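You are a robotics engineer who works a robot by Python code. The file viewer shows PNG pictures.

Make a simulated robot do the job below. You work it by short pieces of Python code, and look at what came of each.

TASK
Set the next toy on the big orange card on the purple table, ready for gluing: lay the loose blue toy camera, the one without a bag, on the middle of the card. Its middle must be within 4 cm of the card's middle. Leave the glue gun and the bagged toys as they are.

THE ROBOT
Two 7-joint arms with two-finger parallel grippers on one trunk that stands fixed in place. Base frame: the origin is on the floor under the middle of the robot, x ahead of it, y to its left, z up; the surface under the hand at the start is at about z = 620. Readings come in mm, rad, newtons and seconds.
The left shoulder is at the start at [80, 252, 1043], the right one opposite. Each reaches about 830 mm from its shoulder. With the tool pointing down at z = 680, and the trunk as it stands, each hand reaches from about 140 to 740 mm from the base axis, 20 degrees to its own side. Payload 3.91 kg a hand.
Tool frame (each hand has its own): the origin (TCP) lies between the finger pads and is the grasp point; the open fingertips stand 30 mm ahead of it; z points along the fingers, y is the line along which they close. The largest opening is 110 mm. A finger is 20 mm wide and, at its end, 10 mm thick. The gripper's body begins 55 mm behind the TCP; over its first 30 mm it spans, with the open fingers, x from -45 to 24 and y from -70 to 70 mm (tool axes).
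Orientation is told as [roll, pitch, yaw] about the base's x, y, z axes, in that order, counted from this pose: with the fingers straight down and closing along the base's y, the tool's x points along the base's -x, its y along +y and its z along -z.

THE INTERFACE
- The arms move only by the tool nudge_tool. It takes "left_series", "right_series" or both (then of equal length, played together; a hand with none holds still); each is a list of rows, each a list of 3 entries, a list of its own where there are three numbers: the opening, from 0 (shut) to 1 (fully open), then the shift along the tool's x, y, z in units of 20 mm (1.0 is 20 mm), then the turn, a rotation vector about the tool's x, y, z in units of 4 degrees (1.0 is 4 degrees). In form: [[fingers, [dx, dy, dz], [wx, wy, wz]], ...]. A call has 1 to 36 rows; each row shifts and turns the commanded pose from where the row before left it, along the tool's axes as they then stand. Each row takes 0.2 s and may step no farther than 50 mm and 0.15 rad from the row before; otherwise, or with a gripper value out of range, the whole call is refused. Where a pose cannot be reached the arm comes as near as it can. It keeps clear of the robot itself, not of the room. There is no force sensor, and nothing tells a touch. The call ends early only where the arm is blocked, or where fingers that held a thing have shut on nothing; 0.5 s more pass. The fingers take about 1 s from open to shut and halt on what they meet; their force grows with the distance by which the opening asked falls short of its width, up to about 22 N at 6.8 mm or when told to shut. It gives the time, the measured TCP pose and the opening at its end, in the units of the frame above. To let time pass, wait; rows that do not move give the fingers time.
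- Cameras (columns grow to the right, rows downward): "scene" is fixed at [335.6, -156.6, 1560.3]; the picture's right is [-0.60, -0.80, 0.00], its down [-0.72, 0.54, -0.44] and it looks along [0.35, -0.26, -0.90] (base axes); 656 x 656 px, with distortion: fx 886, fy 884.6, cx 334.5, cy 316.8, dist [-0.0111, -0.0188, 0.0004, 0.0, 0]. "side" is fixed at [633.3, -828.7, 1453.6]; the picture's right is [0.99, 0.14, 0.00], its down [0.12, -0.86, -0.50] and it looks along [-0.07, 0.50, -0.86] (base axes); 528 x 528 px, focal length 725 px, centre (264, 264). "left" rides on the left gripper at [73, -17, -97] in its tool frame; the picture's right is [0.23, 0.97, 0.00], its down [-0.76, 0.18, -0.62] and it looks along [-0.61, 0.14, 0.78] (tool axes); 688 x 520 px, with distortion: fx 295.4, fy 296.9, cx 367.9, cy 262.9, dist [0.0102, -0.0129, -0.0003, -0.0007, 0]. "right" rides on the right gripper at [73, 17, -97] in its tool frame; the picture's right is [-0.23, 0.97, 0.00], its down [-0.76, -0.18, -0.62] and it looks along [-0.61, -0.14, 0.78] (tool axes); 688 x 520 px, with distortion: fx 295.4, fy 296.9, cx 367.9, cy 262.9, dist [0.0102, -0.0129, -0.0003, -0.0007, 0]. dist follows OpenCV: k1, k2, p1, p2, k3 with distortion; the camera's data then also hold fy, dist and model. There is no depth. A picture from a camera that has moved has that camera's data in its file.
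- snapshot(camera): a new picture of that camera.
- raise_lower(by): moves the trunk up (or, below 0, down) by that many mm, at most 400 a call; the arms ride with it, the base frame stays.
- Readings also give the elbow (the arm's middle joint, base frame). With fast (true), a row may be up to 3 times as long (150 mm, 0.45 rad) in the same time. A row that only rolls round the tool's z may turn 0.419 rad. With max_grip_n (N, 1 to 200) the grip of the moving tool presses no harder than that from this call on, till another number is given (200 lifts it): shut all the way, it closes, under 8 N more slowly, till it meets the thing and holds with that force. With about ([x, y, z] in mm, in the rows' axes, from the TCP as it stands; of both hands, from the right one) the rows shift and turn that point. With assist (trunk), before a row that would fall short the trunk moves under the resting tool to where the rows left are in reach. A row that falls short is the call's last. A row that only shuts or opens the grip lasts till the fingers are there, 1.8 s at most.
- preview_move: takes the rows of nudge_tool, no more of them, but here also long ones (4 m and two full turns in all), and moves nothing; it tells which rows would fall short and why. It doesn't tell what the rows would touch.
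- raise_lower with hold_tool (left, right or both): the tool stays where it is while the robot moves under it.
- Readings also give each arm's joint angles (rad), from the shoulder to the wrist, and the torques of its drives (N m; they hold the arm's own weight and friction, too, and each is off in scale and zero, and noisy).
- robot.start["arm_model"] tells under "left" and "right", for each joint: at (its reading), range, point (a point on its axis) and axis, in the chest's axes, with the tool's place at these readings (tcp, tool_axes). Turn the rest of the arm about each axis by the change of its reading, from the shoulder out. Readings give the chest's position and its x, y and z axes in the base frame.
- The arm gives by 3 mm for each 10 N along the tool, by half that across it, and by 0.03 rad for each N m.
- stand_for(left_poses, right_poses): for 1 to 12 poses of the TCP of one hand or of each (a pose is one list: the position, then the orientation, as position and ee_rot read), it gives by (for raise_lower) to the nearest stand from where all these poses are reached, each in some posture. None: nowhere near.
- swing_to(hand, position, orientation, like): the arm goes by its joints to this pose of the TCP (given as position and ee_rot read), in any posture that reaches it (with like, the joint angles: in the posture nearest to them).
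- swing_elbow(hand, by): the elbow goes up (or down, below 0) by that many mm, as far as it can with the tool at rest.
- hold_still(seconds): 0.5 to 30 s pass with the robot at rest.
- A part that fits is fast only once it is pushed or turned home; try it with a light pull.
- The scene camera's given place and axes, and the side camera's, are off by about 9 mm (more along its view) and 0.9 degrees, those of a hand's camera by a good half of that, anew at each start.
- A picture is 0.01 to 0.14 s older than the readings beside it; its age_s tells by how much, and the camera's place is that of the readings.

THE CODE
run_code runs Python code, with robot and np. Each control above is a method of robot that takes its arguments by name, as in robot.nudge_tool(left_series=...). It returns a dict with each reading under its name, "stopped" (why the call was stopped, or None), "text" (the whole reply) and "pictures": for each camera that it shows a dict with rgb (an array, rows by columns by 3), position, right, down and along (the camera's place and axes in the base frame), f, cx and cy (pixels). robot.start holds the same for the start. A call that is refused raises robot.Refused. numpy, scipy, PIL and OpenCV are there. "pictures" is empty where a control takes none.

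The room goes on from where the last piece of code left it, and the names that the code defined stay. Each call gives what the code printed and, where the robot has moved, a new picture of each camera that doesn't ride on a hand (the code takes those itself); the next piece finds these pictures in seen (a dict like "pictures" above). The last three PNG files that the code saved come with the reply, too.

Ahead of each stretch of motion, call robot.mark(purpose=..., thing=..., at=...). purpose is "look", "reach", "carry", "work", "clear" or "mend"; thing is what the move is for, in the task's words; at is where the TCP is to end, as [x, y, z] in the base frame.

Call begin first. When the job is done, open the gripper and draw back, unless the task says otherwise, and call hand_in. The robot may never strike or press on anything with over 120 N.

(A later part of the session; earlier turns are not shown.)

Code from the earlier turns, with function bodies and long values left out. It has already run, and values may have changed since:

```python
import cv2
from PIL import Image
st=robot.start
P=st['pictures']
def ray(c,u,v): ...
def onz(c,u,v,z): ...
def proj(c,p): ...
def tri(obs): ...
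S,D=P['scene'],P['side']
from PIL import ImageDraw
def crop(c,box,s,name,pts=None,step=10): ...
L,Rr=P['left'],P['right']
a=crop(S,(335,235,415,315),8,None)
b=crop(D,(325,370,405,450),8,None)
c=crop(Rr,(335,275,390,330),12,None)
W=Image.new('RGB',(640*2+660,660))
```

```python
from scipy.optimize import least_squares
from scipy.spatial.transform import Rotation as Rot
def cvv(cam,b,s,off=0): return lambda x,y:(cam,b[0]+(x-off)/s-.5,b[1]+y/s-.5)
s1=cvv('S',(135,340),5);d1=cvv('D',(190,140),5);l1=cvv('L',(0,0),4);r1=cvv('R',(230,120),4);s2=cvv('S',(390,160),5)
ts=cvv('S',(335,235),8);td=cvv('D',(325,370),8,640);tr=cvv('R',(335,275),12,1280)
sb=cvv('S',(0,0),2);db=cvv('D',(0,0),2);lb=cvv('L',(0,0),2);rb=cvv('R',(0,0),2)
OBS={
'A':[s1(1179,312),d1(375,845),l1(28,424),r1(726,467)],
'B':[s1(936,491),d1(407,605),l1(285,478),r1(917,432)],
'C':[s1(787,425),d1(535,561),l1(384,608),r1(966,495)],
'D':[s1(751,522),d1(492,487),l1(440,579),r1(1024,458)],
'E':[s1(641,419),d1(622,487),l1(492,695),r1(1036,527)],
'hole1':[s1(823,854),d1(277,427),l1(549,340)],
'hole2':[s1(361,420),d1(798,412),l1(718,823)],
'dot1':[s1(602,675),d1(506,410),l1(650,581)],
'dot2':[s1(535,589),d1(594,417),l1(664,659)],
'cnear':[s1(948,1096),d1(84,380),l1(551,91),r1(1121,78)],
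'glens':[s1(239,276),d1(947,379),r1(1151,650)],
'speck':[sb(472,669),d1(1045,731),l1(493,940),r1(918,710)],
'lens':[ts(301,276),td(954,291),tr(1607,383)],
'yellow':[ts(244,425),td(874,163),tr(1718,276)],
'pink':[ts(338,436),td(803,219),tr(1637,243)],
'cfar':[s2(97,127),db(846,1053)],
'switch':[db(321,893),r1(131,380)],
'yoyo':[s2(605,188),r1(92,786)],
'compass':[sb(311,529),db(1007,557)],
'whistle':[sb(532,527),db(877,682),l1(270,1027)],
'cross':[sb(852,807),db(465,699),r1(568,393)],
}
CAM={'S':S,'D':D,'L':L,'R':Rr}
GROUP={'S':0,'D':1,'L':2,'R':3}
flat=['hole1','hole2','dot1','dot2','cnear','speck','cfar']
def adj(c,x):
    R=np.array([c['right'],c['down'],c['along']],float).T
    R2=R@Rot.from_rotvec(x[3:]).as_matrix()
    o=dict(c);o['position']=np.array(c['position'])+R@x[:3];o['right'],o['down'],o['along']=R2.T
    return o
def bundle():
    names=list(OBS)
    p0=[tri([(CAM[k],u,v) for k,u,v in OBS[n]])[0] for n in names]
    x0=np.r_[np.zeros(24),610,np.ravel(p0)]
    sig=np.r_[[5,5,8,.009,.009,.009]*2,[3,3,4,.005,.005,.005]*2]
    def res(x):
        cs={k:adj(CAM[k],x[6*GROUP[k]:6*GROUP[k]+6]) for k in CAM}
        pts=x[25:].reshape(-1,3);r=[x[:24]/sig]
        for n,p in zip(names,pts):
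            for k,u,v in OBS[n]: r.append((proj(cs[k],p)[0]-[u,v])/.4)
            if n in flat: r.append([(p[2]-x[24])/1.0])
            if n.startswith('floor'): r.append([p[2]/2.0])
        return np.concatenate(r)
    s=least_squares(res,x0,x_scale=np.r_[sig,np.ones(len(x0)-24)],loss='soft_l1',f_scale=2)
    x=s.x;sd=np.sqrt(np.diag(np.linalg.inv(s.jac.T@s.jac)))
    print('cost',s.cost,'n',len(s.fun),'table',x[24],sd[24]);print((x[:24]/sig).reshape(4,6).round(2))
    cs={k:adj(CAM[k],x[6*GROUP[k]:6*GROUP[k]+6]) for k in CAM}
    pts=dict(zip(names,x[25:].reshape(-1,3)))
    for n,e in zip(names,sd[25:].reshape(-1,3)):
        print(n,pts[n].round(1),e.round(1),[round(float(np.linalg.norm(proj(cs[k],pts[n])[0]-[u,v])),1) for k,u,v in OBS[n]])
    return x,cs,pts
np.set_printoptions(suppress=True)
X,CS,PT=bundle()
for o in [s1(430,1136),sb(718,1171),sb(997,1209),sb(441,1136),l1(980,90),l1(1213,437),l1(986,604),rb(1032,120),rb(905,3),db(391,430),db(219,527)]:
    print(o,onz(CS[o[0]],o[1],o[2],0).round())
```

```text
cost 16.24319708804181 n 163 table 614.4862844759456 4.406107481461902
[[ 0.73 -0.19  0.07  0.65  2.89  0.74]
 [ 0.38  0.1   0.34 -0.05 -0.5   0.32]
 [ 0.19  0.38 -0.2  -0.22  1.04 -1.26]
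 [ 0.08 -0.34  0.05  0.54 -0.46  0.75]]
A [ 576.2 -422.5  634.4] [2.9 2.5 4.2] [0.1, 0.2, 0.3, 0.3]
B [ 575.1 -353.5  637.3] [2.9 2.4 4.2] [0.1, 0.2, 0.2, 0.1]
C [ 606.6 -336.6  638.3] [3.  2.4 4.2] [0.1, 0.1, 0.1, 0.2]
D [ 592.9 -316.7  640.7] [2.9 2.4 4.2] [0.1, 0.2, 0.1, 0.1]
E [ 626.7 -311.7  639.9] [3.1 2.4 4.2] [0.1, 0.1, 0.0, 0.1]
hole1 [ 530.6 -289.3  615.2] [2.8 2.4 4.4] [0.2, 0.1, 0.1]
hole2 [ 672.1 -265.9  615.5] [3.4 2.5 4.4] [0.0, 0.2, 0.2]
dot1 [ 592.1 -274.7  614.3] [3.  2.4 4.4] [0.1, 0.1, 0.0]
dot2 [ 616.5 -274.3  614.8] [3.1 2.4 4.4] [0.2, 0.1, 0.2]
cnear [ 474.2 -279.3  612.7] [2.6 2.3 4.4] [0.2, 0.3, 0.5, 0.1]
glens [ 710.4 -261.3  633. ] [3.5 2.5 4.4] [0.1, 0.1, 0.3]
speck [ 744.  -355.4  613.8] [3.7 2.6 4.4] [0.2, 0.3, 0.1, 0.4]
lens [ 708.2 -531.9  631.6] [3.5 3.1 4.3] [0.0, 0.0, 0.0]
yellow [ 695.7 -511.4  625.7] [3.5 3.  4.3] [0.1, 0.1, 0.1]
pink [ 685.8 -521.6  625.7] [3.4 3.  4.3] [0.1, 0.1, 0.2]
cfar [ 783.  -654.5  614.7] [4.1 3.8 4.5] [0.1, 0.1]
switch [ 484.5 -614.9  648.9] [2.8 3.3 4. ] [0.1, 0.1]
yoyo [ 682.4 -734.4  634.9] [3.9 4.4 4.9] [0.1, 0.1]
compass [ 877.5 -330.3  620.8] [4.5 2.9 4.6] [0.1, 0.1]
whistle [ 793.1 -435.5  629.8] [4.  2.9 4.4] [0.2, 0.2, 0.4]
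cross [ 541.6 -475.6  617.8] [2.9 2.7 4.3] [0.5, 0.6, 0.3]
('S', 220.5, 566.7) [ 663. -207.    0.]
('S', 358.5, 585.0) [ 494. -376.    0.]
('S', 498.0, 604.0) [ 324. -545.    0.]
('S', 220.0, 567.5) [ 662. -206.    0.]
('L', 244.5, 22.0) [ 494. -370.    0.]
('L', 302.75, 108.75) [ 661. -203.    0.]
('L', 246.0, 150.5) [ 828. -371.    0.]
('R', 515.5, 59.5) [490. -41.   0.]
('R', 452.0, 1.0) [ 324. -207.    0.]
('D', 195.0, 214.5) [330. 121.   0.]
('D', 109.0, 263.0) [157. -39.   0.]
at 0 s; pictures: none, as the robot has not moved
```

```python
OBS['floor1']=[s1(430,1136),l1(1213,437)]
OBS['floor2']=[sb(718,1171),l1(980,90)]
X,CS,PT=bundle(); ZT=X[24]
def oz(o,z): return onz(CS[o[0]],o[1],o[2],z)
c1=oz(s1(948,1096),ZT);c2=oz(s2(861,707),ZT);c3=oz(s2(97,127),ZT);c4=c1+c3-c2
print(c1,c2,c3,c4,np.linalg.norm(c1-c2),np.linalg.norm(c3-c2),np.degrees(np.arccos((c1-c2)@(c3-c2)/np.linalg.norm(c1-c2)/np.linalg.norm(c3-c2))))
MID=(c1+c3)/2;print('mid',MID)
zt=PT['yellow'][2]
for cor in ([ts(209,118),ts(421,137),ts(388,497),ts(171,477)],[td(1170,392),td(1003,533),td(728,217),td(888,90)]):
    q=np.array([oz(o,zt) for o in cor]);print(q.round(1),q.mean(0),[np.linalg.norm(q[i]-q[(i+1)%4]).round(1) for i in range(4)])
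    ax=(q[0]+q[1]-q[2]-q[3]);print(np.degrees(np.arctan2(ax[1],ax[0])))
print('box bottom',oz(sb(1091,450),ZT),oz(sb(1240,1078),ZT),oz(rb(510,55),ZT))
for z in [800,850,880,900,930]:
    print(z,oz(sb(1210,176),z).round(),oz(rb(105,62),z).round())
crop(CS['S'],(100,140,600,600),2,'chk.png',pts=proj(CS['S'],np.array([c1,c2,c3,c4,MID])),step=50)
print('cord bend',oz(s1(1275,250),ZT+3),'handle end',oz(s1(1145,265),ZT+15),oz(s1(1212,285),ZT+15))
```

```text
cost 17.948158987979593 n 173 table 618.9316075744146 3.652551409952897
[[ 1.02 -0.4   0.38  0.5   2.8   0.74]
 [ 0.14 -0.2   0.82  0.09 -0.51  0.26]
 [ 0.01  0.38 -0.38 -0.05  0.51 -1.76]
 [ 0.29 -0.05 -0.18  0.44 -0.28  0.8 ]]
A [ 574.7 -421.6  638.8] [2.8 2.5 3.4] [0.2, 0.2, 0.4, 0.3]
B [ 573.7 -353.1  641.5] [2.8 2.4 3.5] [0.1, 0.2, 0.2, 0.0]
C [ 605.  -336.4  642.6] [2.9 2.4 3.5] [0.1, 0.2, 0.2, 0.2]
D [ 591.4 -316.6  644.9] [2.8 2.4 3.5] [0.1, 0.2, 0.1, 0.1]
E [ 624.9 -311.6  644.1] [2.9 2.4 3.5] [0.1, 0.1, 0.0, 0.1]
hole1 [ 529.5 -289.3  619.6] [2.7 2.4 3.6] [0.2, 0.1, 0.1]
hole2 [ 669.9 -266.1  620. ] [3.2 2.5 3.7] [0.1, 0.2, 0.2]
dot1 [ 590.5 -274.8  618.7] [2.9 2.4 3.7] [0.0, 0.1, 0.0]
dot2 [ 614.7 -274.5  619.3] [2.9 2.4 3.7] [0.2, 0.1, 0.3]
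cnear [ 473.5 -279.5  617.2] [2.6 2.3 3.6] [0.2, 0.3, 0.4, 0.2]
glens [ 707.9 -261.5  637.4] [3.3 2.5 3.7] [0.1, 0.0, 0.3]
speck [ 741.3 -354.9  618.4] [3.4 2.6 3.6] [0.2, 0.3, 0.1, 0.4]
lens [ 705.8 -530.1  635.8] [3.3 2.9 3.5] [0.0, 0.0, 0.0]
yellow [ 693.4 -509.8  630. ] [3.2 2.8 3.6] [0.1, 0.1, 0.1]
pink [ 683.6 -519.9  630. ] [3.2 2.9 3.6] [0.1, 0.0, 0.2]
cfar [ 780.1 -651.7  619.1] [3.8 3.5 3.8] [0.0, 0.0]
switch [ 483.9 -612.6  652.8] [2.7 3.  3.4] [0.1, 0.1]
yoyo [ 680.2 -731.   639.1] [3.6 4.  4.2] [0.1, 0.1]
compass [ 873.8 -330.   625.3] [4.1 2.8 3.8] [0.1, 0.1]
whistle [ 790.  -434.4  634.3] [3.6 2.8 3.5] [0.3, 0.2, 0.4]
cross [ 540.4 -474.3  622.1] [2.8 2.6 3.6] [0.6, 0.6, 0.3]
floor1 [ 661.8 -207.3    0.1] [4.2 3.8 2. ] [0.2, 0.3]
floor2 [ 493.5 -375.9   -0.6] [4.  3.8 2. ] [0.2, 0.3]
[ 473.2114935  -279.44445226  618.93160757] [ 540.68631471 -690.81110623  618.93160757] [ 780.13513852 -651.76606686  618.93160757] [ 712.66031731 -240.3994129   618.93160757] 416.8637373215869 242.61132356567393 90.05378533623805
mid [ 626.67331601 -465.60525956  618.93160757]
[[ 738.  -538.5  630. ]
 [ 715.9 -562.1  630. ]
 [ 671.1 -519.1  630. ]
 [ 693.2 -495.6  630. ]] [ 704.55040254 -528.8214969   629.96146245] [np.float64(32.3), np.float64(62.1), np.float64(32.2), np.float64(62.0)]
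-43.796185583751274
[[ 738.4 -538.9  630. ]
 [ 715.7 -563.   630. ]
 [ 672.6 -521.   630. ]
 [ 694.5 -498.1  630. ]] [ 705.31693001 -530.25551701  629.96146245] [np.float64(33.1), np.float64(60.2), np.float64(31.7), np.float64(60.0)]
-43.562253011988815
box bottom [ 631.23563962 -750.00253498  618.93160757] [ 298.4725333  -540.42114738  618.93160757] [ 298.35588462 -541.3340015   618.93160757]
800 [ 664. -814.  800.] [ 284. -599.  800.]
850 [ 642. -771.  850.] [ 293. -558.  850.]
880 [ 629. -746.  880.] [ 299. -533.  880.]
900 [ 620. -728.  900.] [ 303. -516.  900.]
930 [ 607. -703.  930.] [ 309. -492.  930.]
cord bend [ 577.37798534 -452.87872294  621.93160757] handle end [ 589.14737036 -423.75812989  633.93160757] [ 576.33712014 -432.65967107  633.93160757]
at 0 s; pictures: chk.png
```

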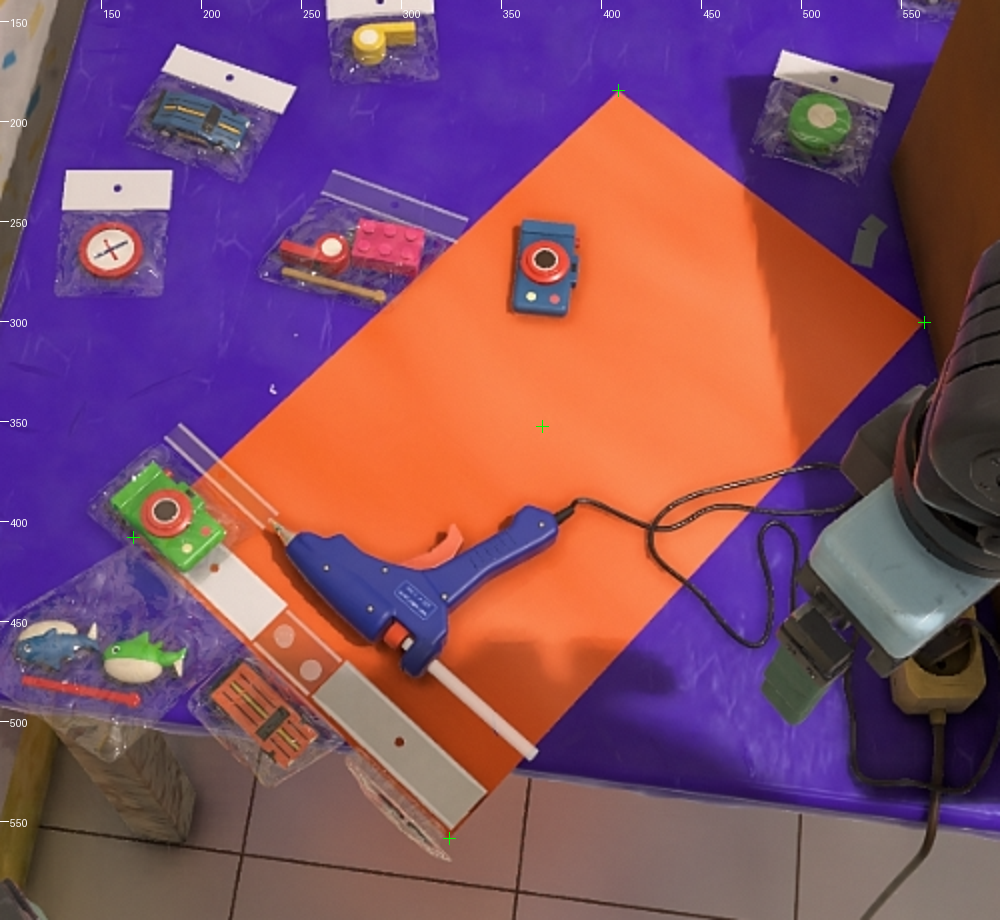

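```python
yaw=np.radians(-43.7)
for poses in ([[705,-529.5,650,0,0,yaw]],[[705,-529.5,650,0,0,yaw],[705,-529.5,720,0,0,yaw],[627,-466,650,0,0,yaw],[627,-466,780,0,0,yaw]],[[627,-466,650,0,0,yaw]]):
    r=robot.stand_for(right_poses=poses);print(r['text'])
R0=np.diag([-1.,1,-1])
def Rof(e): return Rot.from_euler('xyz',e).as_matrix()@R0
def row_to(p,R,p2,R2,g):
    return [float(g),(R.T@(np.array(p2)-p)/20).tolist(),(np.degrees(Rot.from_matrix(R.T@R2).as_rotvec())/4).tolist()]
p=np.array(st['right_position']);R=Rof(st['right_ee_rot'])
Rg=Rof([0,0,yaw])
r=robot.preview_move(right_series=[row_to(p,R,[705,-529.5,720],Rg,.6),[.6,[0,0,3.5],[0,0,0]]]);print(r['text'])
```

```text
by: None
by: None
by: -300.0
right hand would fall short: row 1, 2 (row 1: the arm is stretched; short by 61.0 mm and 0.122 rad; the last pose is in reach with the trunk moved by -200.0 mm; with assist the robot looks for a place from which the rows are in reach)
at 0 s; pictures: scene, side
```

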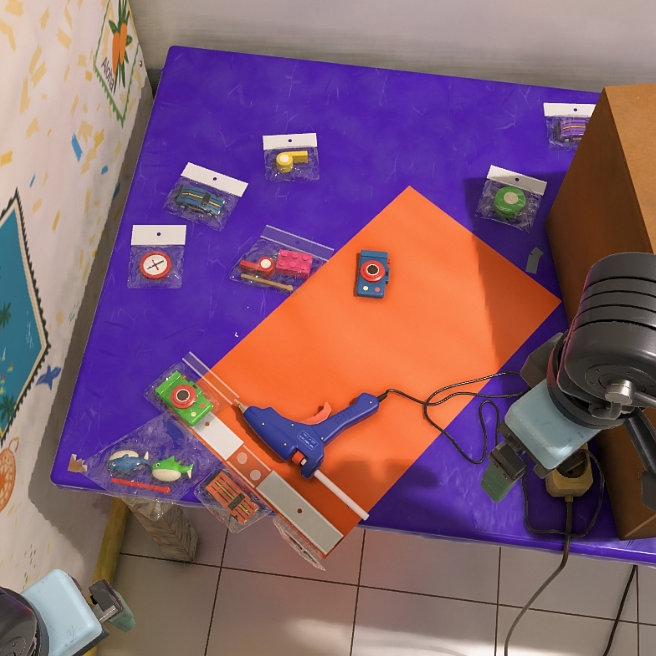

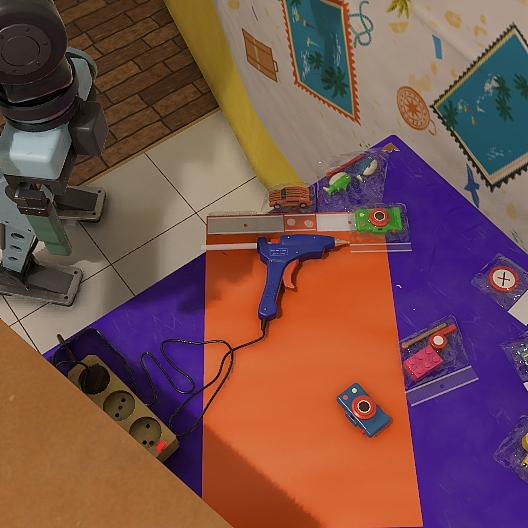

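```python
for t in [0,10,15,20,25,30,35,40,45]:
    e=[0,-np.radians(t),yaw];Rg=Rof(e)
    tip=np.array([705,-529.5,622+8*np.sin(np.radians(t))]);g=tip-Rg[:,2]*30
    r=robot.stand_for(right_poses=[list(g)+e]);
    r2=robot.preview_move(right_series=[row_to(p,R,g+[0,0,70],Rg,.6),row_to(g+[0,0,70],Rg,g,Rg,.6)])
    w=g-Rg[:,2]*190
    print(t,g.round(),np.linalg.norm(w-[80,-252,1043]).round(),r['text'],'|',r2['text'])
```

```text
0 [ 705. -530.  652.] 713.0 by: None | right hand would fall short: row 1, 2 (row 1: the arm is stretched; short by 60.0 mm and 0.105 rad; the last pose is in reach with the trunk moved by -200.0 mm; with assist the robot looks for a place from which the rows are in reach)
10 [ 701. -526.  653.] 679.0 by: -300.0 | right hand would fall short: row 1, 2 (row 1: the arm is stretched; short by 21.0 mm and 0.052 rad; the last pose is in reach with the trunk moved by -100.0 mm; with assist the robot looks for a place from which the rows are in reach)
15 [ 699. -524.  653.] 663.0 by: -300.0 | right hand would fall short: row 2 (row 2: the arm is stretched; short by 71.0 mm and 0.0 rad; the last pose is in reach with the trunk moved by -50.0 mm; with assist the robot looks for a place from which the rows are in reach)
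20 [ 698. -522.  653.] 649.0 by: -300.0 | right hand would fall short: row 2 (row 2: the arm is stretched; short by 17.0 mm and 0.0 rad; the last pose is in reach with the trunk moved by -150.0 mm; with assist the robot looks for a place from which the rows are in reach)
25 [ 696. -521.  653.] 636.0 by: -300.0 | every row is in reach
30 [ 694. -519.  652.] 624.0 by: -300.0 | every row is in reach
35 [ 693. -518.  651.] 614.0 by: -300.0 | every row is in reach
40 [ 691. -516.  650.] 606.0 by: -200.0 | every row is in reach
45 [ 690. -515.  649.] 599.0 by: -200.0 | every row is in reach
at 0 s; pictures: scene, side
```

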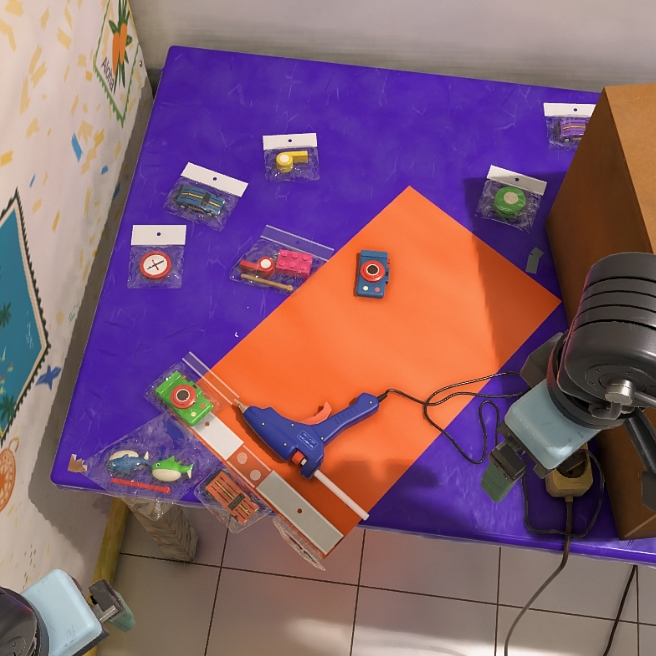

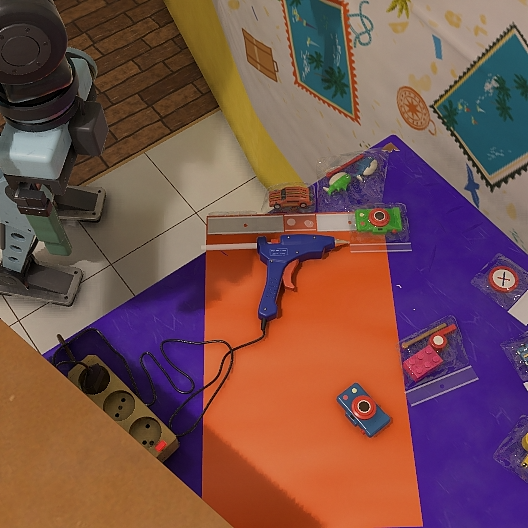

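```python
from scipy.spatial.transform import Slerp
AM=st['arm_model']['right']
def fk(q,rd=st):
    C=np.array(rd['chest axes']).T;c=np.array(rd['chest position'])
    Rm=np.eye(3);t=np.zeros(3);pts=[]
    for i in range(7):
        a=np.array(AM['axis'][i]);pt=np.array(AM['point'][i]);pts.append(C@(Rm@pt+t)+c)
        Ri=Rot.from_rotvec(a/np.linalg.norm(a)*(q[i]-AM['at'][i])).as_matrix()
        t=Rm@(pt-Ri@pt)+t;Rm=Rm@Ri
    return C@(Rm@np.array(AM['tcp'])+t)+c, C@Rm@np.array(AM['tool_axes']).T, np.array(pts)
def ik(q,pp,RR,rd=st):
    q=np.array(q,float)
    def e(q):
        a,b,_=fk(q,rd);return np.r_[(pp-a)/300,Rot.from_matrix(RR@b.T).as_rotvec()]
    for _ in range(40):
        e0=e(q);J=np.array([(e0-e(q+1e-5*np.eye(7)[i]))/1e-5 for i in range(7)]).T
        q+=.5*J.T@np.linalg.solve(J@J.T+1e-4*np.eye(6),e0)
    return q
def bez(cp,s):
    cp=[np.array(c,float) for c in cp]
    while len(cp)>1: cp=[a*(1-s)+b*s for a,b in zip(cp,cp[1:])]
    return cp[0]
def plan(cp,Ra,Rb,g0,g1,n):
    sl=Slerp([0,1],Rot.from_matrix([Ra,Rb]));rows=[];poses=[];pa=np.array(cp[0],float);Rp=Ra
    for i in range(1,n+1):
        u=i/n;s=u*u*(3-2*u);pb=bez(cp,s);Rn=sl(s).as_matrix()
        rows.append(row_to(pa,Rp,pb,Rn,g0+(g1-g0)*s));poses.append((pb,Rn));pa,Rp=pb,Rn
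    return rows,poses
LEAN=np.radians(27);Rg=Rof([0,-LEAN,yaw])
tip=np.array([705,-529.5,626]);G=tip-Rg[:,2]*30
PRE=G+[0,0,45]-Rg[:,2]*20
rows,poses=plan([p,[600,-450,900],PRE+[-15,12,70],PRE],R,Rg,1,.6,16)
q=st['right_joint angles'];print(fk(q)[0],G,PRE)
for (pp,RR),rw in zip(poses,rows):
    q=ik(q,pp,RR);pts=fk(q)[2];el=pts[3];w=pts[5]
    f=lambda a:np.array([(a[:2]-[298,-541])@[.847,-.531],(a[:2]-[298,-541])@[.531,.847],a[2]-872]).round()
    print(pp.round(),q.round(2),'elbow',f(el),'wrist',f(w),round(np.linalg.norm(rw[1])*20),round(np.linalg.norm(rw[2])*4,1))
print(robot.preview_move(right_series=rows+[row_to(PRE,Rg,G-[0,0,5],Rg,.6)])['text'])
```

```text
[ 396.85387031 -448.27665132  910.18383094] [ 695.15339352 -520.09037847  652.73019573] [ 688.58898921 -513.81729745  715.55032621]
[ 404. -448.  909.] [ 1.48  1.47 -0.68  2.06 -1.53  1.79 -2.57] elbow [-117. -122.  158.] wrist [ 39. 135. 227.] 7 0.6
[ 422. -448.  908.] [ 1.5   1.41 -0.68  2.01 -1.58  1.82 -2.56] elbow [-104. -109.  146.] wrist [ 52. 144. 226.] 19 1.6
[ 450. -449.  904.] [ 1.53  1.32 -0.69  1.93 -1.65  1.85 -2.55] elbow [-89. -90. 132.] wrist [ 72. 157. 222.] 28 2.5
[ 483. -452.  898.] [ 1.56  1.23 -0.71  1.83 -1.75  1.86 -2.54] elbow [-73. -68. 119.] wrist [ 95. 172. 215.] 34 3.3
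[ 518. -456.  888.] [ 1.6   1.14 -0.74  1.72 -1.85  1.84 -2.54] elbow [-59. -44. 108.] wrist [121. 187. 205.] 37 3.9
[ 553. -462.  874.] [ 1.62  1.06 -0.77  1.6  -1.95  1.8  -2.55] elbow [-48. -22.  99.] wrist [145. 201. 189.] 38 4.3
[ 585. -469.  856.] [ 1.64  0.99 -0.8   1.48 -2.04  1.73 -2.54] elbow [-40.  -1.  92.] wrist [168. 213. 170.] 37 4.6
[ 613. -477.  835.] [ 1.64  0.93 -0.82  1.36 -2.12  1.65 -2.52] elbow [-35.  19.  84.] wrist [188. 222. 148.] 36 4.8
[ 636. -485.  813.] [ 1.64  0.88 -0.84  1.25 -2.19  1.57 -2.5 ] elbow [-32.  36.  77.] wrist [204. 229. 123.] 33 4.8
[ 655. -493.  791.] [ 1.63  0.83 -0.85  1.15 -2.25  1.48 -2.46] elbow [-30.  50.  69.] wrist [216. 235.  99.] 30 4.6
[ 668. -500.  770.] [ 1.63  0.78 -0.86  1.07 -2.31  1.4  -2.42] elbow [-29.  63.  62.] wrist [224. 239.  75.] 26 4.3
[ 677. -506.  751.] [ 1.61  0.75 -0.87  1.   -2.35  1.33 -2.37] elbow [-30.  73.  56.] wrist [229. 242.  54.] 21 3.9
[ 683. -510.  736.] [ 1.6   0.72 -0.88  0.95 -2.39  1.28 -2.32] elbow [-30.  81.  51.] wrist [231. 244.  37.] 17 3.3
[ 686. -512.  725.] [ 1.6   0.7  -0.88  0.91 -2.42  1.24 -2.28] elbow [-31.  87.  47.] wrist [232. 246.  24.] 12 2.5
[ 688. -513.  718.] [ 1.59  0.69 -0.88  0.89 -2.44  1.22 -2.25] elbow [-32.  90.  44.] wrist [232. 247.  16.] 7 1.6
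[ 689. -514.  716.] [ 1.59  0.69 -0.88  0.89 -2.45  1.21 -2.24] elbow [-32.  91.  43.] wrist [232. 248.  13.] 2 0.6
every row is in reach
at 0 s; pictures: scene, side
```

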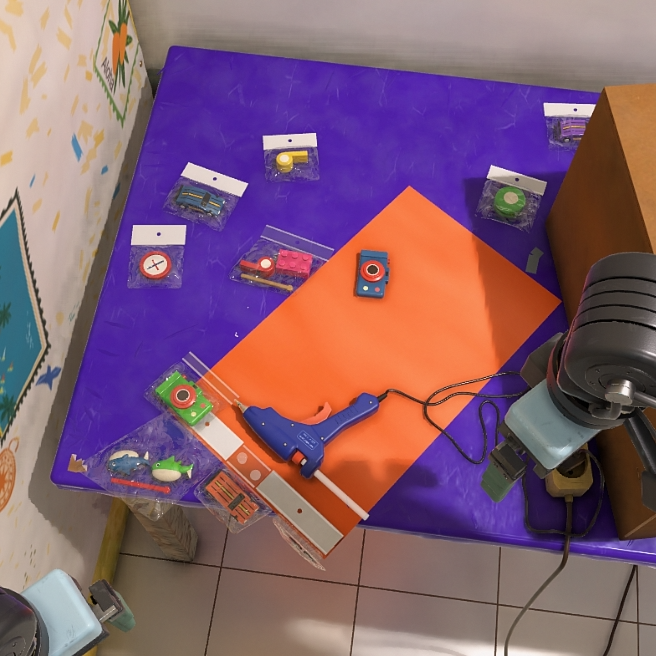

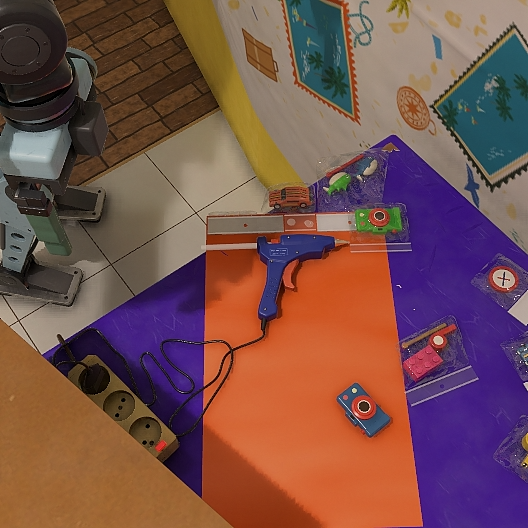

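```python
def boxd(a):
    u=(a[:2]-[298,-541])@[.847,-.531];v=(a[:2]-[298,-541])@[.531,.847];w=a[2]-874
    return np.linalg.norm([max(-u,u-395,0),max(v,0),max(w,0)])
def clear(q,rd=st):
    t,_,pts=fk(q,rd)
    return [round(min(boxd(a+(b-a)*s) for s in np.linspace(0,1,30))) for a,b in [(pts[1],pts[3]),(pts[3],pts[5]),(pts[5],t)]]
dxy=np.r_[MID[:2]-[705,-529.5],0]
def whole(q):
    _,p2=plan([PRE,G],Rg,Rg,.6,.6,3);_,p3=plan([G,G+[0,0,60],G+dxy+[0,0,60],G+dxy],Rg,Rg,0,0,6)
    _,p4=plan([G+dxy,G+dxy+[-30,30,130]],Rg,Rg,0,0,3)
    for pp,RR in poses[1::2]+p2+p3+p4:
        q=ik(q,pp,RR);print(pp.round(),q.round(2),fk(q)[2][3].round(),clear(q))
whole(st['right_joint angles'])
def swing(q,dz,rd=st):
    q=np.array(q,float);pp,RR,pts=fk(q,rd);z0=pts[3][2]
    for _ in range(200):
        def e(q):
            a,b,_=fk(q,rd);return np.r_[(pp-a)/300,Rot.from_matrix(RR@b.T).as_rotvec()]
        J=np.array([(e(q)-e(q+1e-5*np.eye(7)[i]))/1e-5 for i in range(7)]).T
        n=np.linalg.svd(J)[2][-1]
        if (fk(q+.01*n,rd)[2][3][2]-fk(q,rd)[2][3][2])*dz<0:n=-n
        q=ik(q+.05*n,pp,RR,rd)
        if abs(fk(q,rd)[2][3][2]-z0)>=abs(dz):break
    return q
print();q2=swing(st['right_joint angles'],130);print(q2.round(2));whole(q2)
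```

```text
[ 422. -448.  908.] [ 1.5   1.41 -0.68  2.01 -1.58  1.82 -2.56] [ 152. -578. 1018.] [178, 176, 149]
[ 483. -452.  898.] [ 1.56  1.23 -0.71  1.83 -1.75  1.86 -2.54] [ 200. -560.  990.] [137, 137, 175]
[ 553. -462.  874.] [ 1.62  1.06 -0.76  1.6  -1.95  1.8  -2.55] [ 246. -533.  971.] [108, 108, 202]
[ 613. -477.  835.] [ 1.64  0.93 -0.81  1.36 -2.12  1.65 -2.52] [ 278. -506.  956.] [91, 91, 222]
[ 655. -493.  791.] [ 1.63  0.82 -0.84  1.15 -2.26  1.48 -2.46] [ 300. -482.  941.] [89, 89, 230]
[ 677. -506.  751.] [ 1.61  0.75 -0.86  1.   -2.36  1.34 -2.37] [ 312. -463.  928.] [96, 96, 231]
[ 686. -512.  725.] [ 1.59  0.7  -0.87  0.91 -2.43  1.24 -2.28] [ 318. -451.  918.] [103, 103, 231]
[ 689. -514.  716.] [ 1.59  0.69 -0.88  0.89 -2.45  1.21 -2.24] [ 319. -446.  914.] [105, 105, 230]
[ 690. -515.  699.] [ 1.58  0.66 -0.88  0.82 -2.46  1.16 -2.26] [ 323. -439.  910.] [111, 111, 230]
[ 693. -518.  669.] [ 1.58  0.6  -0.89  0.68 -2.46  1.07 -2.3 ] [ 332. -421.  904.] [128, 128, 229]
[ 695. -520.  653.] [ 1.59  0.55 -0.89  0.57 -2.46  1.   -2.34] [ 340. -408.  903.] [142, 142, 229]
[ 694. -519.  665.] [ 1.58  0.59 -0.89  0.65 -2.46  1.05 -2.31] [ 334. -418.  904.] [131, 131, 229]
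[ 682. -509.  687.] [ 1.54  0.68 -0.88  0.88 -2.47  1.16 -2.22] [ 315. -443.  902.] [103, 103, 231]
[ 656. -488.  698.] [ 1.47  0.77 -0.88  1.14 -2.48  1.27 -2.09] [ 289. -468.  897.] [77, 77, 235]
[ 630. -467.  687.] [ 1.39  0.82 -0.88  1.3  -2.5   1.31 -1.98] [ 269. -480.  889.] [69, 68, 239]
[ 618. -457.  665.] [ 1.34  0.82 -0.89  1.33 -2.52  1.28 -1.94] [ 262. -480.  879.] [72, 69, 241]
[ 617. -456.  653.] [ 1.33  0.81 -0.9   1.31 -2.54  1.26 -1.93] [ 261. -477.  875.] [74, 72, 241]
[ 609. -448.  686.] [ 1.34  0.85 -0.88  1.44 -2.51  1.35 -1.9 ] [ 256. -488.  886.] [68, 64, 244]
[ 595. -434.  749.] [ 1.39  0.92 -0.85  1.62 -2.46  1.52 -1.87] [ 252. -503.  905.] [67, 63, 248]
[ 587. -426.  783.] [ 1.42  0.94 -0.83  1.7  -2.42  1.6  -1.85] [ 253. -508.  916.] [70, 67, 251]

[ 3.66  1.18 -3.15  2.08 -1.26  1.32 -2.66]
[ 422. -448.  908.] [ 3.5   1.14 -3.03  2.01 -1.25  1.27 -2.64] [ 141. -553. 1177.] [324, 258, 149]
[ 483. -452.  898.] [ 3.22  1.02 -2.87  1.83 -1.21  1.14 -2.61] [ 192. -531. 1190.] [320, 266, 175]
[ 553. -462.  874.] [ 2.97  0.88 -2.77  1.6  -1.17  1.01 -2.55] [ 251. -503. 1185.] [307, 266, 202]
[ 613. -477.  835.] [ 2.74  0.77 -2.71  1.36 -1.15  0.88 -2.47] [ 301. -476. 1158.] [286, 254, 222]
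[ 655. -493.  791.] [ 2.54  0.68 -2.69  1.15 -1.14  0.77 -2.36] [ 336. -453. 1121.] [263, 238, 230]
[ 677. -506.  751.] [ 2.4   0.61 -2.69  1.   -1.14  0.68 -2.24] [ 357. -434. 1086.] [244, 225, 231]
[ 686. -512.  725.] [ 2.31  0.57 -2.72  0.91 -1.14  0.62 -2.12] [ 368. -421. 1062.] [234, 219, 231]
[ 689. -514.  716.] [ 2.28  0.55 -2.73  0.89 -1.15  0.6  -2.07] [ 371. -416. 1054.] [231, 217, 230]
[ 690. -515.  699.] [ 2.22  0.54 -2.71  0.82 -1.13  0.59 -2.09] [ 373. -412. 1037.] [221, 211, 230]
[ 693. -518.  669.] [ 2.1   0.51 -2.64  0.68 -1.08  0.59 -2.17] [ 375. -403. 1001.] [203, 199, 229]
[ 695. -520.  653.] [ 2.02  0.49 -2.59  0.56 -1.05  0.61 -2.24] [ 374. -395.  978.] [195, 194, 229]
[ 694. -519.  665.] [ 2.08  0.51 -2.63  0.65 -1.08  0.6  -2.19] [ 375. -401.  996.] [200, 198, 229]
[ 682. -509.  687.] [ 2.23  0.53 -2.74  0.88 -1.16  0.55 -2.02] [ 374. -411. 1039.] [223, 210, 231]
[ 656. -488.  698.] [ 2.38  0.51 -2.9   1.14 -1.28  0.47 -1.77] [ 373. -408. 1082.] [256, 226, 235]
[ 630. -467.  687.] [ 2.44  0.43 -3.04  1.3  -1.41  0.37 -1.5 ] [ 380. -388. 1101.] [281, 237, 239]
[ 618. -457.  665.] [ 2.4   0.37 -3.1   1.33 -1.5   0.3  -1.33] [ 388. -371. 1092.] [286, 240, 241]
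[ 617. -456.  653.] [ 2.37  0.36 -3.11  1.31 -1.52  0.28 -1.29] [ 391. -368. 1082.] [282, 239, 241]
[ 609. -448.  686.] [ 2.48  0.34 -3.15  1.44 -1.55  0.29 -1.24] [ 386. -364. 1118.] [305, 249, 244]
[ 595. -434.  749.] [ 2.68  0.33 -3.17  1.62 -1.53  0.33 -1.26] [ 366. -362. 1178.] [338, 267, 248]
[ 587. -426.  783.] [ 2.79  0.34 -3.16  1.7  -1.49  0.37 -1.31] [ 350. -363. 1207.] [352, 279, 251]
at 0 s; pictures: none, as the robot has not moved
```

```python
for dz in [40,70,90]:
    q2=swing(st['right_joint angles'],dz);print(dz,q2.round(2),fk(q2)[2][3].round());whole(q2)
```

```text
40 [ 3.37  1.48 -2.66  2.08 -1.44  1.63 -2.59] [ 120. -583. 1077.]
[ 422. -448.  908.] [ 3.29  1.36 -2.67  2.01 -1.4   1.51 -2.58] [ 139. -575. 1109.] [262, 231, 149]
[ 483. -452.  898.] [ 3.1   1.16 -2.63  1.83 -1.34  1.3  -2.56] [ 187. -552. 1148.] [287, 249, 175]
[ 553. -462.  874.] [ 2.88  0.99 -2.57  1.6  -1.31  1.12 -2.51] [ 244. -522. 1156.] [283, 253, 202]
[ 613. -477.  835.] [ 2.67  0.85 -2.54  1.36 -1.29  0.98 -2.43] [ 293. -492. 1138.] [266, 243, 222]
[ 655. -493.  791.] [ 2.49  0.75 -2.52  1.15 -1.29  0.85 -2.32] [ 328. -467. 1106.] [244, 227, 230]
[ 677. -506.  751.] [ 2.35  0.67 -2.53  1.   -1.3   0.75 -2.19] [ 350. -447. 1074.] [227, 214, 231]
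[ 686. -512.  725.] [ 2.27  0.63 -2.55  0.91 -1.32  0.69 -2.08] [ 360. -434. 1052.] [217, 207, 231]
[ 689. -514.  716.] [ 2.24  0.61 -2.56  0.89 -1.33  0.67 -2.03] [ 363. -429. 1045.] [214, 206, 230]
[ 690. -515.  699.] [ 2.19  0.59 -2.54  0.82 -1.31  0.66 -2.05] [ 366. -424. 1029.] [206, 200, 230]
[ 693. -518.  669.] [ 2.07  0.55 -2.48  0.68 -1.26  0.64 -2.14] [ 370. -411.  995.] [191, 190, 229]
[ 695. -520.  653.] [ 1.99  0.52 -2.44  0.56 -1.21  0.64 -2.2 ] [ 370. -401.  973.] [186, 185, 229]
[ 694. -519.  665.] [ 2.05  0.54 -2.47  0.65 -1.25  0.64 -2.15] [ 370. -409.  990.] [190, 188, 229]
[ 682. -509.  687.] [ 2.19  0.59 -2.57  0.88 -1.34  0.62 -1.98] [ 366. -425. 1030.] [206, 198, 231]
[ 656. -488.  698.] [ 2.34  0.61 -2.7   1.14 -1.49  0.58 -1.73] [ 360. -433. 1069.] [231, 210, 235]
[ 630. -467.  687.] [ 2.39  0.59 -2.79  1.3  -1.65  0.54 -1.49] [ 361. -429. 1084.] [246, 215, 239]
[ 618. -457.  665.] [ 2.36  0.57 -2.81  1.33 -1.74  0.52 -1.35] [ 365. -423. 1076.] [243, 212, 241]
[ 617. -456.  653.] [ 2.33  0.56 -2.81  1.31 -1.75  0.5  -1.33] [ 368. -420. 1067.] [238, 210, 241]
[ 609. -448.  686.] [ 2.44  0.58 -2.83  1.44 -1.78  0.55 -1.3 ] [ 360. -427. 1098.] [257, 221, 244]
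[ 595. -434.  749.] [ 2.64  0.61 -2.86  1.62 -1.76  0.63 -1.31] [ 338. -436. 1150.] [292, 245, 248]
[ 587. -426.  783.] [ 2.75  0.62 -2.87  1.7  -1.72  0.68 -1.33] [ 324. -440. 1175.] [308, 261, 251]
70 [ 3.61  1.37 -2.98  2.08 -1.37  1.51 -2.61] [ 117. -578. 1112.]
[ 422. -448.  908.] [ 3.44  1.25 -2.89  2.01 -1.33  1.39 -2.61] [ 138. -567. 1142.] [295, 246, 149]
[ 483. -452.  898.] [ 3.18  1.08 -2.77  1.83 -1.27  1.21 -2.58] [ 189. -542. 1172.] [307, 260, 175]
[ 553. -462.  874.] [ 2.93  0.93 -2.69  1.6  -1.23  1.06 -2.53] [ 247. -512. 1173.] [297, 261, 202]
[ 613. -477.  835.] [ 2.71  0.81 -2.64  1.36 -1.21  0.92 -2.45] [ 297. -483. 1150.] [278, 250, 222]
[ 655. -493.  791.] [ 2.52  0.71 -2.62  1.15 -1.21  0.8  -2.34] [ 333. -459. 1115.] [255, 233, 230]
[ 677. -506.  751.] [ 2.38  0.64 -2.62  1.   -1.21  0.71 -2.22] [ 354. -440. 1081.] [237, 220, 231]
[ 686. -512.  725.] [ 2.29  0.59 -2.65  0.91 -1.22  0.65 -2.1 ] [ 365. -427. 1058.] [227, 214, 231]
[ 689. -514.  716.] [ 2.27  0.57 -2.66  0.89 -1.23  0.63 -2.05] [ 368. -422. 1050.] [224, 213, 230]
[ 690. -515.  699.] [ 2.21  0.56 -2.63  0.82 -1.21  0.62 -2.07] [ 370. -417. 1034.] [215, 206, 230]
[ 693. -518.  669.] [ 2.08  0.53 -2.57  0.68 -1.16  0.61 -2.15] [ 373. -407.  999.] [198, 195, 229]
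[ 695. -520.  653.] [ 2.01  0.5  -2.53  0.56 -1.12  0.62 -2.22] [ 373. -398.  976.] [191, 190, 229]
[ 694. -519.  665.] [ 2.07  0.52 -2.56  0.65 -1.15  0.62 -2.17] [ 373. -405.  993.] [196, 194, 229]
[ 682. -509.  687.] [ 2.21  0.56 -2.67  0.88 -1.24  0.58 -2.  ] [ 370. -417. 1035.] [216, 205, 231]
[ 656. -488.  698.] [ 2.36  0.55 -2.82  1.14 -1.38  0.52 -1.75] [ 368. -419. 1077.] [246, 219, 235]
[ 630. -467.  687.] [ 2.42  0.5  -2.93  1.3  -1.53  0.44 -1.48] [ 372. -407. 1095.] [266, 228, 239]
[ 618. -457.  665.] [ 2.39  0.46 -2.97  1.33 -1.62  0.4  -1.33] [ 378. -397. 1087.] [267, 228, 241]
[ 617. -456.  653.] [ 2.36  0.45 -2.97  1.31 -1.64  0.39 -1.3 ] [ 381. -394. 1077.] [262, 227, 241]
[ 609. -448.  686.] [ 2.48  0.46 -3.    1.44 -1.67  0.42 -1.26] [ 374. -396. 1111.] [284, 237, 244]
[ 595. -434.  749.] [ 2.68  0.47 -3.03  1.62 -1.65  0.48 -1.27] [ 353. -399. 1168.] [318, 259, 248]
[ 587. -426.  783.] [ 2.78  0.47 -3.03  1.7  -1.61  0.52 -1.3 ] [ 338. -401. 1196.] [334, 274, 251]
90 [ 3.64  1.32 -3.04  2.08 -1.35  1.46 -2.62] [ 116. -575. 1127.]
[ 422. -448.  908.] [ 3.46  1.23 -2.93  2.01 -1.31  1.36 -2.61] [ 139. -564. 1150.] [302, 249, 149]
[ 483. -452.  898.] [ 3.19  1.07 -2.8   1.83 -1.26  1.2  -2.59] [ 190. -540. 1176.] [310, 261, 175]
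[ 553. -462.  874.] [ 2.94  0.92 -2.7   1.6  -1.22  1.05 -2.54] [ 248. -510. 1175.] [299, 262, 202]
[ 613. -477.  835.] [ 2.72  0.8  -2.65  1.36 -1.2   0.91 -2.46] [ 298. -482. 1152.] [280, 251, 222]
[ 655. -493.  791.] [ 2.53  0.71 -2.63  1.15 -1.19  0.79 -2.35] [ 334. -458. 1116.] [257, 234, 230]
[ 677. -506.  751.] [ 2.38  0.63 -2.64  1.   -1.19  0.7  -2.22] [ 355. -438. 1082.] [238, 221, 231]
[ 686. -512.  725.] [ 2.3   0.59 -2.66  0.91 -1.21  0.64 -2.1 ] [ 365. -425. 1059.] [228, 215, 231]
[ 689. -514.  716.] [ 2.27  0.57 -2.67  0.89 -1.21  0.62 -2.05] [ 369. -420. 1051.] [226, 214, 230]
[ 690. -515.  699.] [ 2.21  0.56 -2.65  0.82 -1.19  0.61 -2.08] [ 371. -416. 1035.] [216, 207, 230]
[ 693. -518.  669.] [ 2.09  0.52 -2.59  0.68 -1.14  0.61 -2.16] [ 373. -406.  999.] [199, 196, 229]
[ 695. -520.  653.] [ 2.01  0.5  -2.54  0.56 -1.11  0.62 -2.22] [ 373. -397.  976.] [192, 191, 229]
[ 694. -519.  665.] [ 2.07  0.52 -2.58  0.65 -1.13  0.61 -2.17] [ 373. -404.  994.] [197, 195, 229]
[ 682. -509.  687.] [ 2.22  0.55 -2.69  0.88 -1.23  0.58 -2.01] [ 371. -416. 1036.] [217, 206, 231]
[ 656. -488.  698.] [ 2.37  0.54 -2.84  1.14 -1.36  0.51 -1.75] [ 369. -417. 1078.] [248, 221, 235]
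[ 630. -467.  687.] [ 2.43  0.49 -2.96  1.3  -1.5   0.43 -1.49] [ 373. -403. 1096.] [270, 230, 239]
[ 618. -457.  665.] [ 2.4   0.44 -3.    1.33 -1.6   0.38 -1.32] [ 380. -391. 1088.] [271, 231, 241]
[ 617. -456.  653.] [ 2.36  0.43 -3.    1.31 -1.62  0.37 -1.29] [ 383. -389. 1078.] [266, 229, 241]
[ 609. -448.  686.] [ 2.48  0.43 -3.03  1.44 -1.65  0.39 -1.25] [ 376. -390. 1113.] [288, 240, 244]
[ 595. -434.  749.] [ 2.68  0.44 -3.06  1.62 -1.63  0.45 -1.26] [ 356. -392. 1171.] [323, 261, 248]
[ 587. -426.  783.] [ 2.79  0.44 -3.06  1.7  -1.59  0.49 -1.3 ] [ 341. -393. 1199.] [338, 275, 251]
at 0 s; pictures: none, as the robot has not moved
```

```python
PRE=G+[0,0,45]-Rg[:,2]*20
rows,poses=plan([p,[630,-430,935],PRE+[5,15,140],PRE],R,Rg,1,.6,17)
q=st['right_joint angles']
for (pp,RR),rw in zip(poses,rows):
    q=ik(q,pp,RR);print(pp.round(),q.round(2),fk(q)[2][3].round(),clear(q),round(np.linalg.norm(rw[1])*20),round(np.linalg.norm(rw[2])*4,1))
print(robot.preview_move(right_series=rows+[row_to(PRE,Rg,G-[0,0,5],Rg,.6)])['text'])
q2=swing(q,60);print(q2.round(2));ps=poses;poses=[];whole(q2);poses=ps
```

```text
[ 404. -447.  910.] [ 1.48  1.47 -0.68  2.06 -1.53  1.8  -2.57] [ 135. -582. 1030.] [194, 190, 141] 7 0.5
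[ 423. -446.  912.] [ 1.51  1.4  -0.67  2.01 -1.57  1.84 -2.55] [ 155. -577. 1017.] [176, 175, 152] 19 1.4
[ 451. -445.  914.] [ 1.55  1.3  -0.68  1.93 -1.65  1.89 -2.54] [ 182. -568. 1003.] [154, 154, 168] 28 2.3
[ 485. -445.  914.] [ 1.61  1.2  -0.71  1.82 -1.74  1.92 -2.54] [ 211. -556.  991.] [135, 135, 185] 34 2.9
[ 522. -447.  912.] [ 1.66  1.1  -0.73  1.7  -1.83  1.92 -2.55] [ 238. -541.  984.] [122, 122, 202] 37 3.5
[ 558. -450.  907.] [ 1.7   1.02 -0.77  1.58 -1.93  1.89 -2.56] [ 262. -526.  981.] [113, 113, 217] 37 3.9
[ 591. -456.  897.] [ 1.74  0.95 -0.8   1.45 -2.02  1.84 -2.56] [ 281. -511.  978.] [109, 109, 228] 35 4.3
[ 620. -464.  883.] [ 1.75  0.89 -0.82  1.33 -2.1   1.77 -2.56] [ 296. -498.  975.] [110, 110, 236] 33 4.4
[ 643. -473.  865.] [ 1.75  0.84 -0.84  1.23 -2.17  1.68 -2.54] [ 307. -487.  970.] [111, 111, 241] 31 4.5
[ 661. -482.  844.] [ 1.74  0.81 -0.85  1.14 -2.22  1.6  -2.51] [ 314. -477.  964.] [112, 112, 243] 29 4.4
[ 674. -491.  820.] [ 1.72  0.78 -0.86  1.07 -2.27  1.51 -2.47] [ 318. -470.  956.] [111, 111, 242] 28 4.3
[ 682. -499.  795.] [ 1.69  0.75 -0.87  1.01 -2.32  1.43 -2.43] [ 320. -463.  947.] [109, 109, 240] 27 3.9
[ 686. -505.  771.] [ 1.66  0.73 -0.88  0.97 -2.36  1.36 -2.37] [ 321. -458.  938.] [107, 107, 237] 25 3.5
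[ 688. -509.  749.] [ 1.64  0.72 -0.88  0.94 -2.39  1.3  -2.32] [ 320. -454.  929.] [105, 105, 234] 22 2.9
[ 689. -512.  731.] [ 1.61  0.7  -0.89  0.91 -2.42  1.25 -2.28] [ 320. -450.  922.] [105, 105, 232] 18 2.3
[ 689. -513.  720.] [ 1.6   0.69 -0.89  0.89 -2.44  1.22 -2.25] [ 319. -448.  917.] [105, 105, 231] 12 1.4
[ 689. -514.  716.] [ 1.59  0.69 -0.89  0.89 -2.45  1.21 -2.24] [ 319. -447.  916.] [105, 105, 230] 4 0.5
every row is in reach
[ 1.91  0.76 -1.66  0.89 -1.98  0.99 -2.06]
[ 690. -515.  699.] [ 1.88  0.73 -1.66  0.82 -1.97  0.96 -2.08] [ 336. -453.  969.] [135, 135, 230]
[ 693. -518.  669.] [ 1.82  0.66 -1.65  0.68 -1.94  0.89 -2.14] [ 345. -433.  951.] [140, 140, 229]
[ 695. -520.  653.] [ 1.79  0.61 -1.63  0.57 -1.91  0.85 -2.2 ] [ 350. -418.  939.] [149, 149, 229]
[ 694. -519.  665.] [ 1.81  0.65 -1.65  0.65 -1.93  0.88 -2.16] [ 346. -430.  948.] [142, 142, 229]
[ 682. -509.  687.] [ 1.86  0.75 -1.67  0.88 -1.99  0.95 -2.03] [ 331. -458.  966.] [128, 128, 231]
[ 656. -488.  698.] [ 1.89  0.86 -1.7   1.14 -2.08  1.02 -1.86] [ 311. -484.  978.] [119, 119, 235]
[ 630. -467.  687.] [ 1.88  0.91 -1.72  1.3  -2.15  1.05 -1.72] [ 298. -497.  978.] [113, 110, 239]
[ 618. -457.  665.] [ 1.84  0.9  -1.74  1.33 -2.2   1.03 -1.66] [ 296. -496.  969.] [105, 101, 241]
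[ 617. -456.  653.] [ 1.82  0.89 -1.74  1.31 -2.21  1.   -1.64] [ 297. -493.  963.] [101, 98, 241]
[ 609. -448.  686.] [ 1.87  0.94 -1.73  1.44 -2.2   1.09 -1.62] [ 289. -505.  980.] [112, 106, 244]
[ 595. -434.  749.] [ 1.98  1.02 -1.7   1.62 -2.17  1.24 -1.61] [ 275. -521. 1006.] [135, 127, 248]
[ 587. -426.  783.] [ 2.03  1.05 -1.68  1.7  -2.14  1.32 -1.61] [ 269. -527. 1018.] [147, 140, 251]
at 0 s; pictures: scene, side
```

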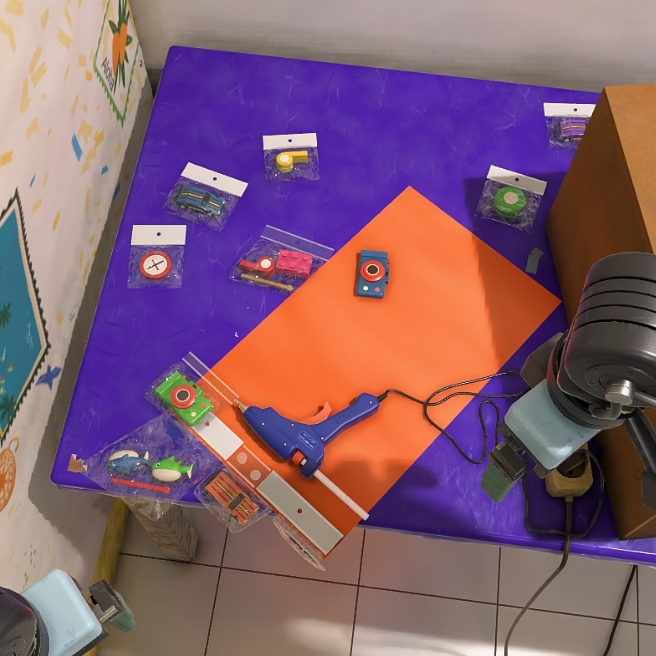

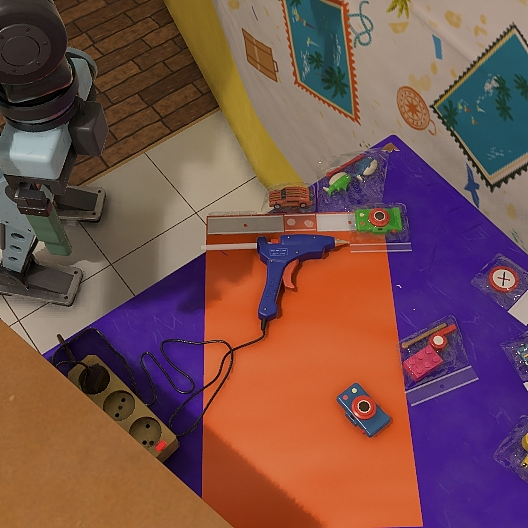

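```python
robot.mark(purpose='reach',thing='loose blue toy camera',at=G.round(1).tolist())
r=robot.nudge_tool(right_series=rows);print(r['text']);RD1=r
print(clear(r['right_joint angles'],r))
H1=robot.snapshot(camera='right')['pictures']['right']
Image.fromarray(H1['rgb']).resize((1376,1040),Image.LANCZOS).save('h1.png')
```

```text
clock: 3.8
left_position: [496.7, -42.6, 883.1]
left_ee_rot: [0.001, -0.003, 0.0]
left_finger_gap: 110.0
left_joint angles: [2.683, -0.047, -2.164, 1.489, 2.229, -1.093, 1.206]
left_joint torques: [18.99, 3.5, 6.06, -3.95, 0.08, 0.13, -0.13]
left_elbow: [371.3, 210.4, 1197.7]
right_position: [687.8, -514.5, 715.2]
right_ee_rot: [0.0, -0.471, -0.764]
right_finger_gap: 68.1
right_joint angles: [1.637, 0.719, -1.023, 0.885, -2.361, 1.175, -2.203]
right_joint torques: [18.85, 4.61, 4.96, 3.55, -0.28, -0.17, -0.01]
right_elbow: [318.3, -455.9, 925.9]
right joints allow a turn about the tool's z of: [5.411, -0.873]
trunk travel left (down, up): [-305.0, 209.0]
chest position: [63.5, -1.2, 1054.8]
chest axes: [[0.8357, 0.0, -0.5491], [0.0, 1.0, 0.0], [0.5491, 0.0, 0.8357]]
[104, 104, 228]
at 4 s; pictures: scene, side, h1.png
```

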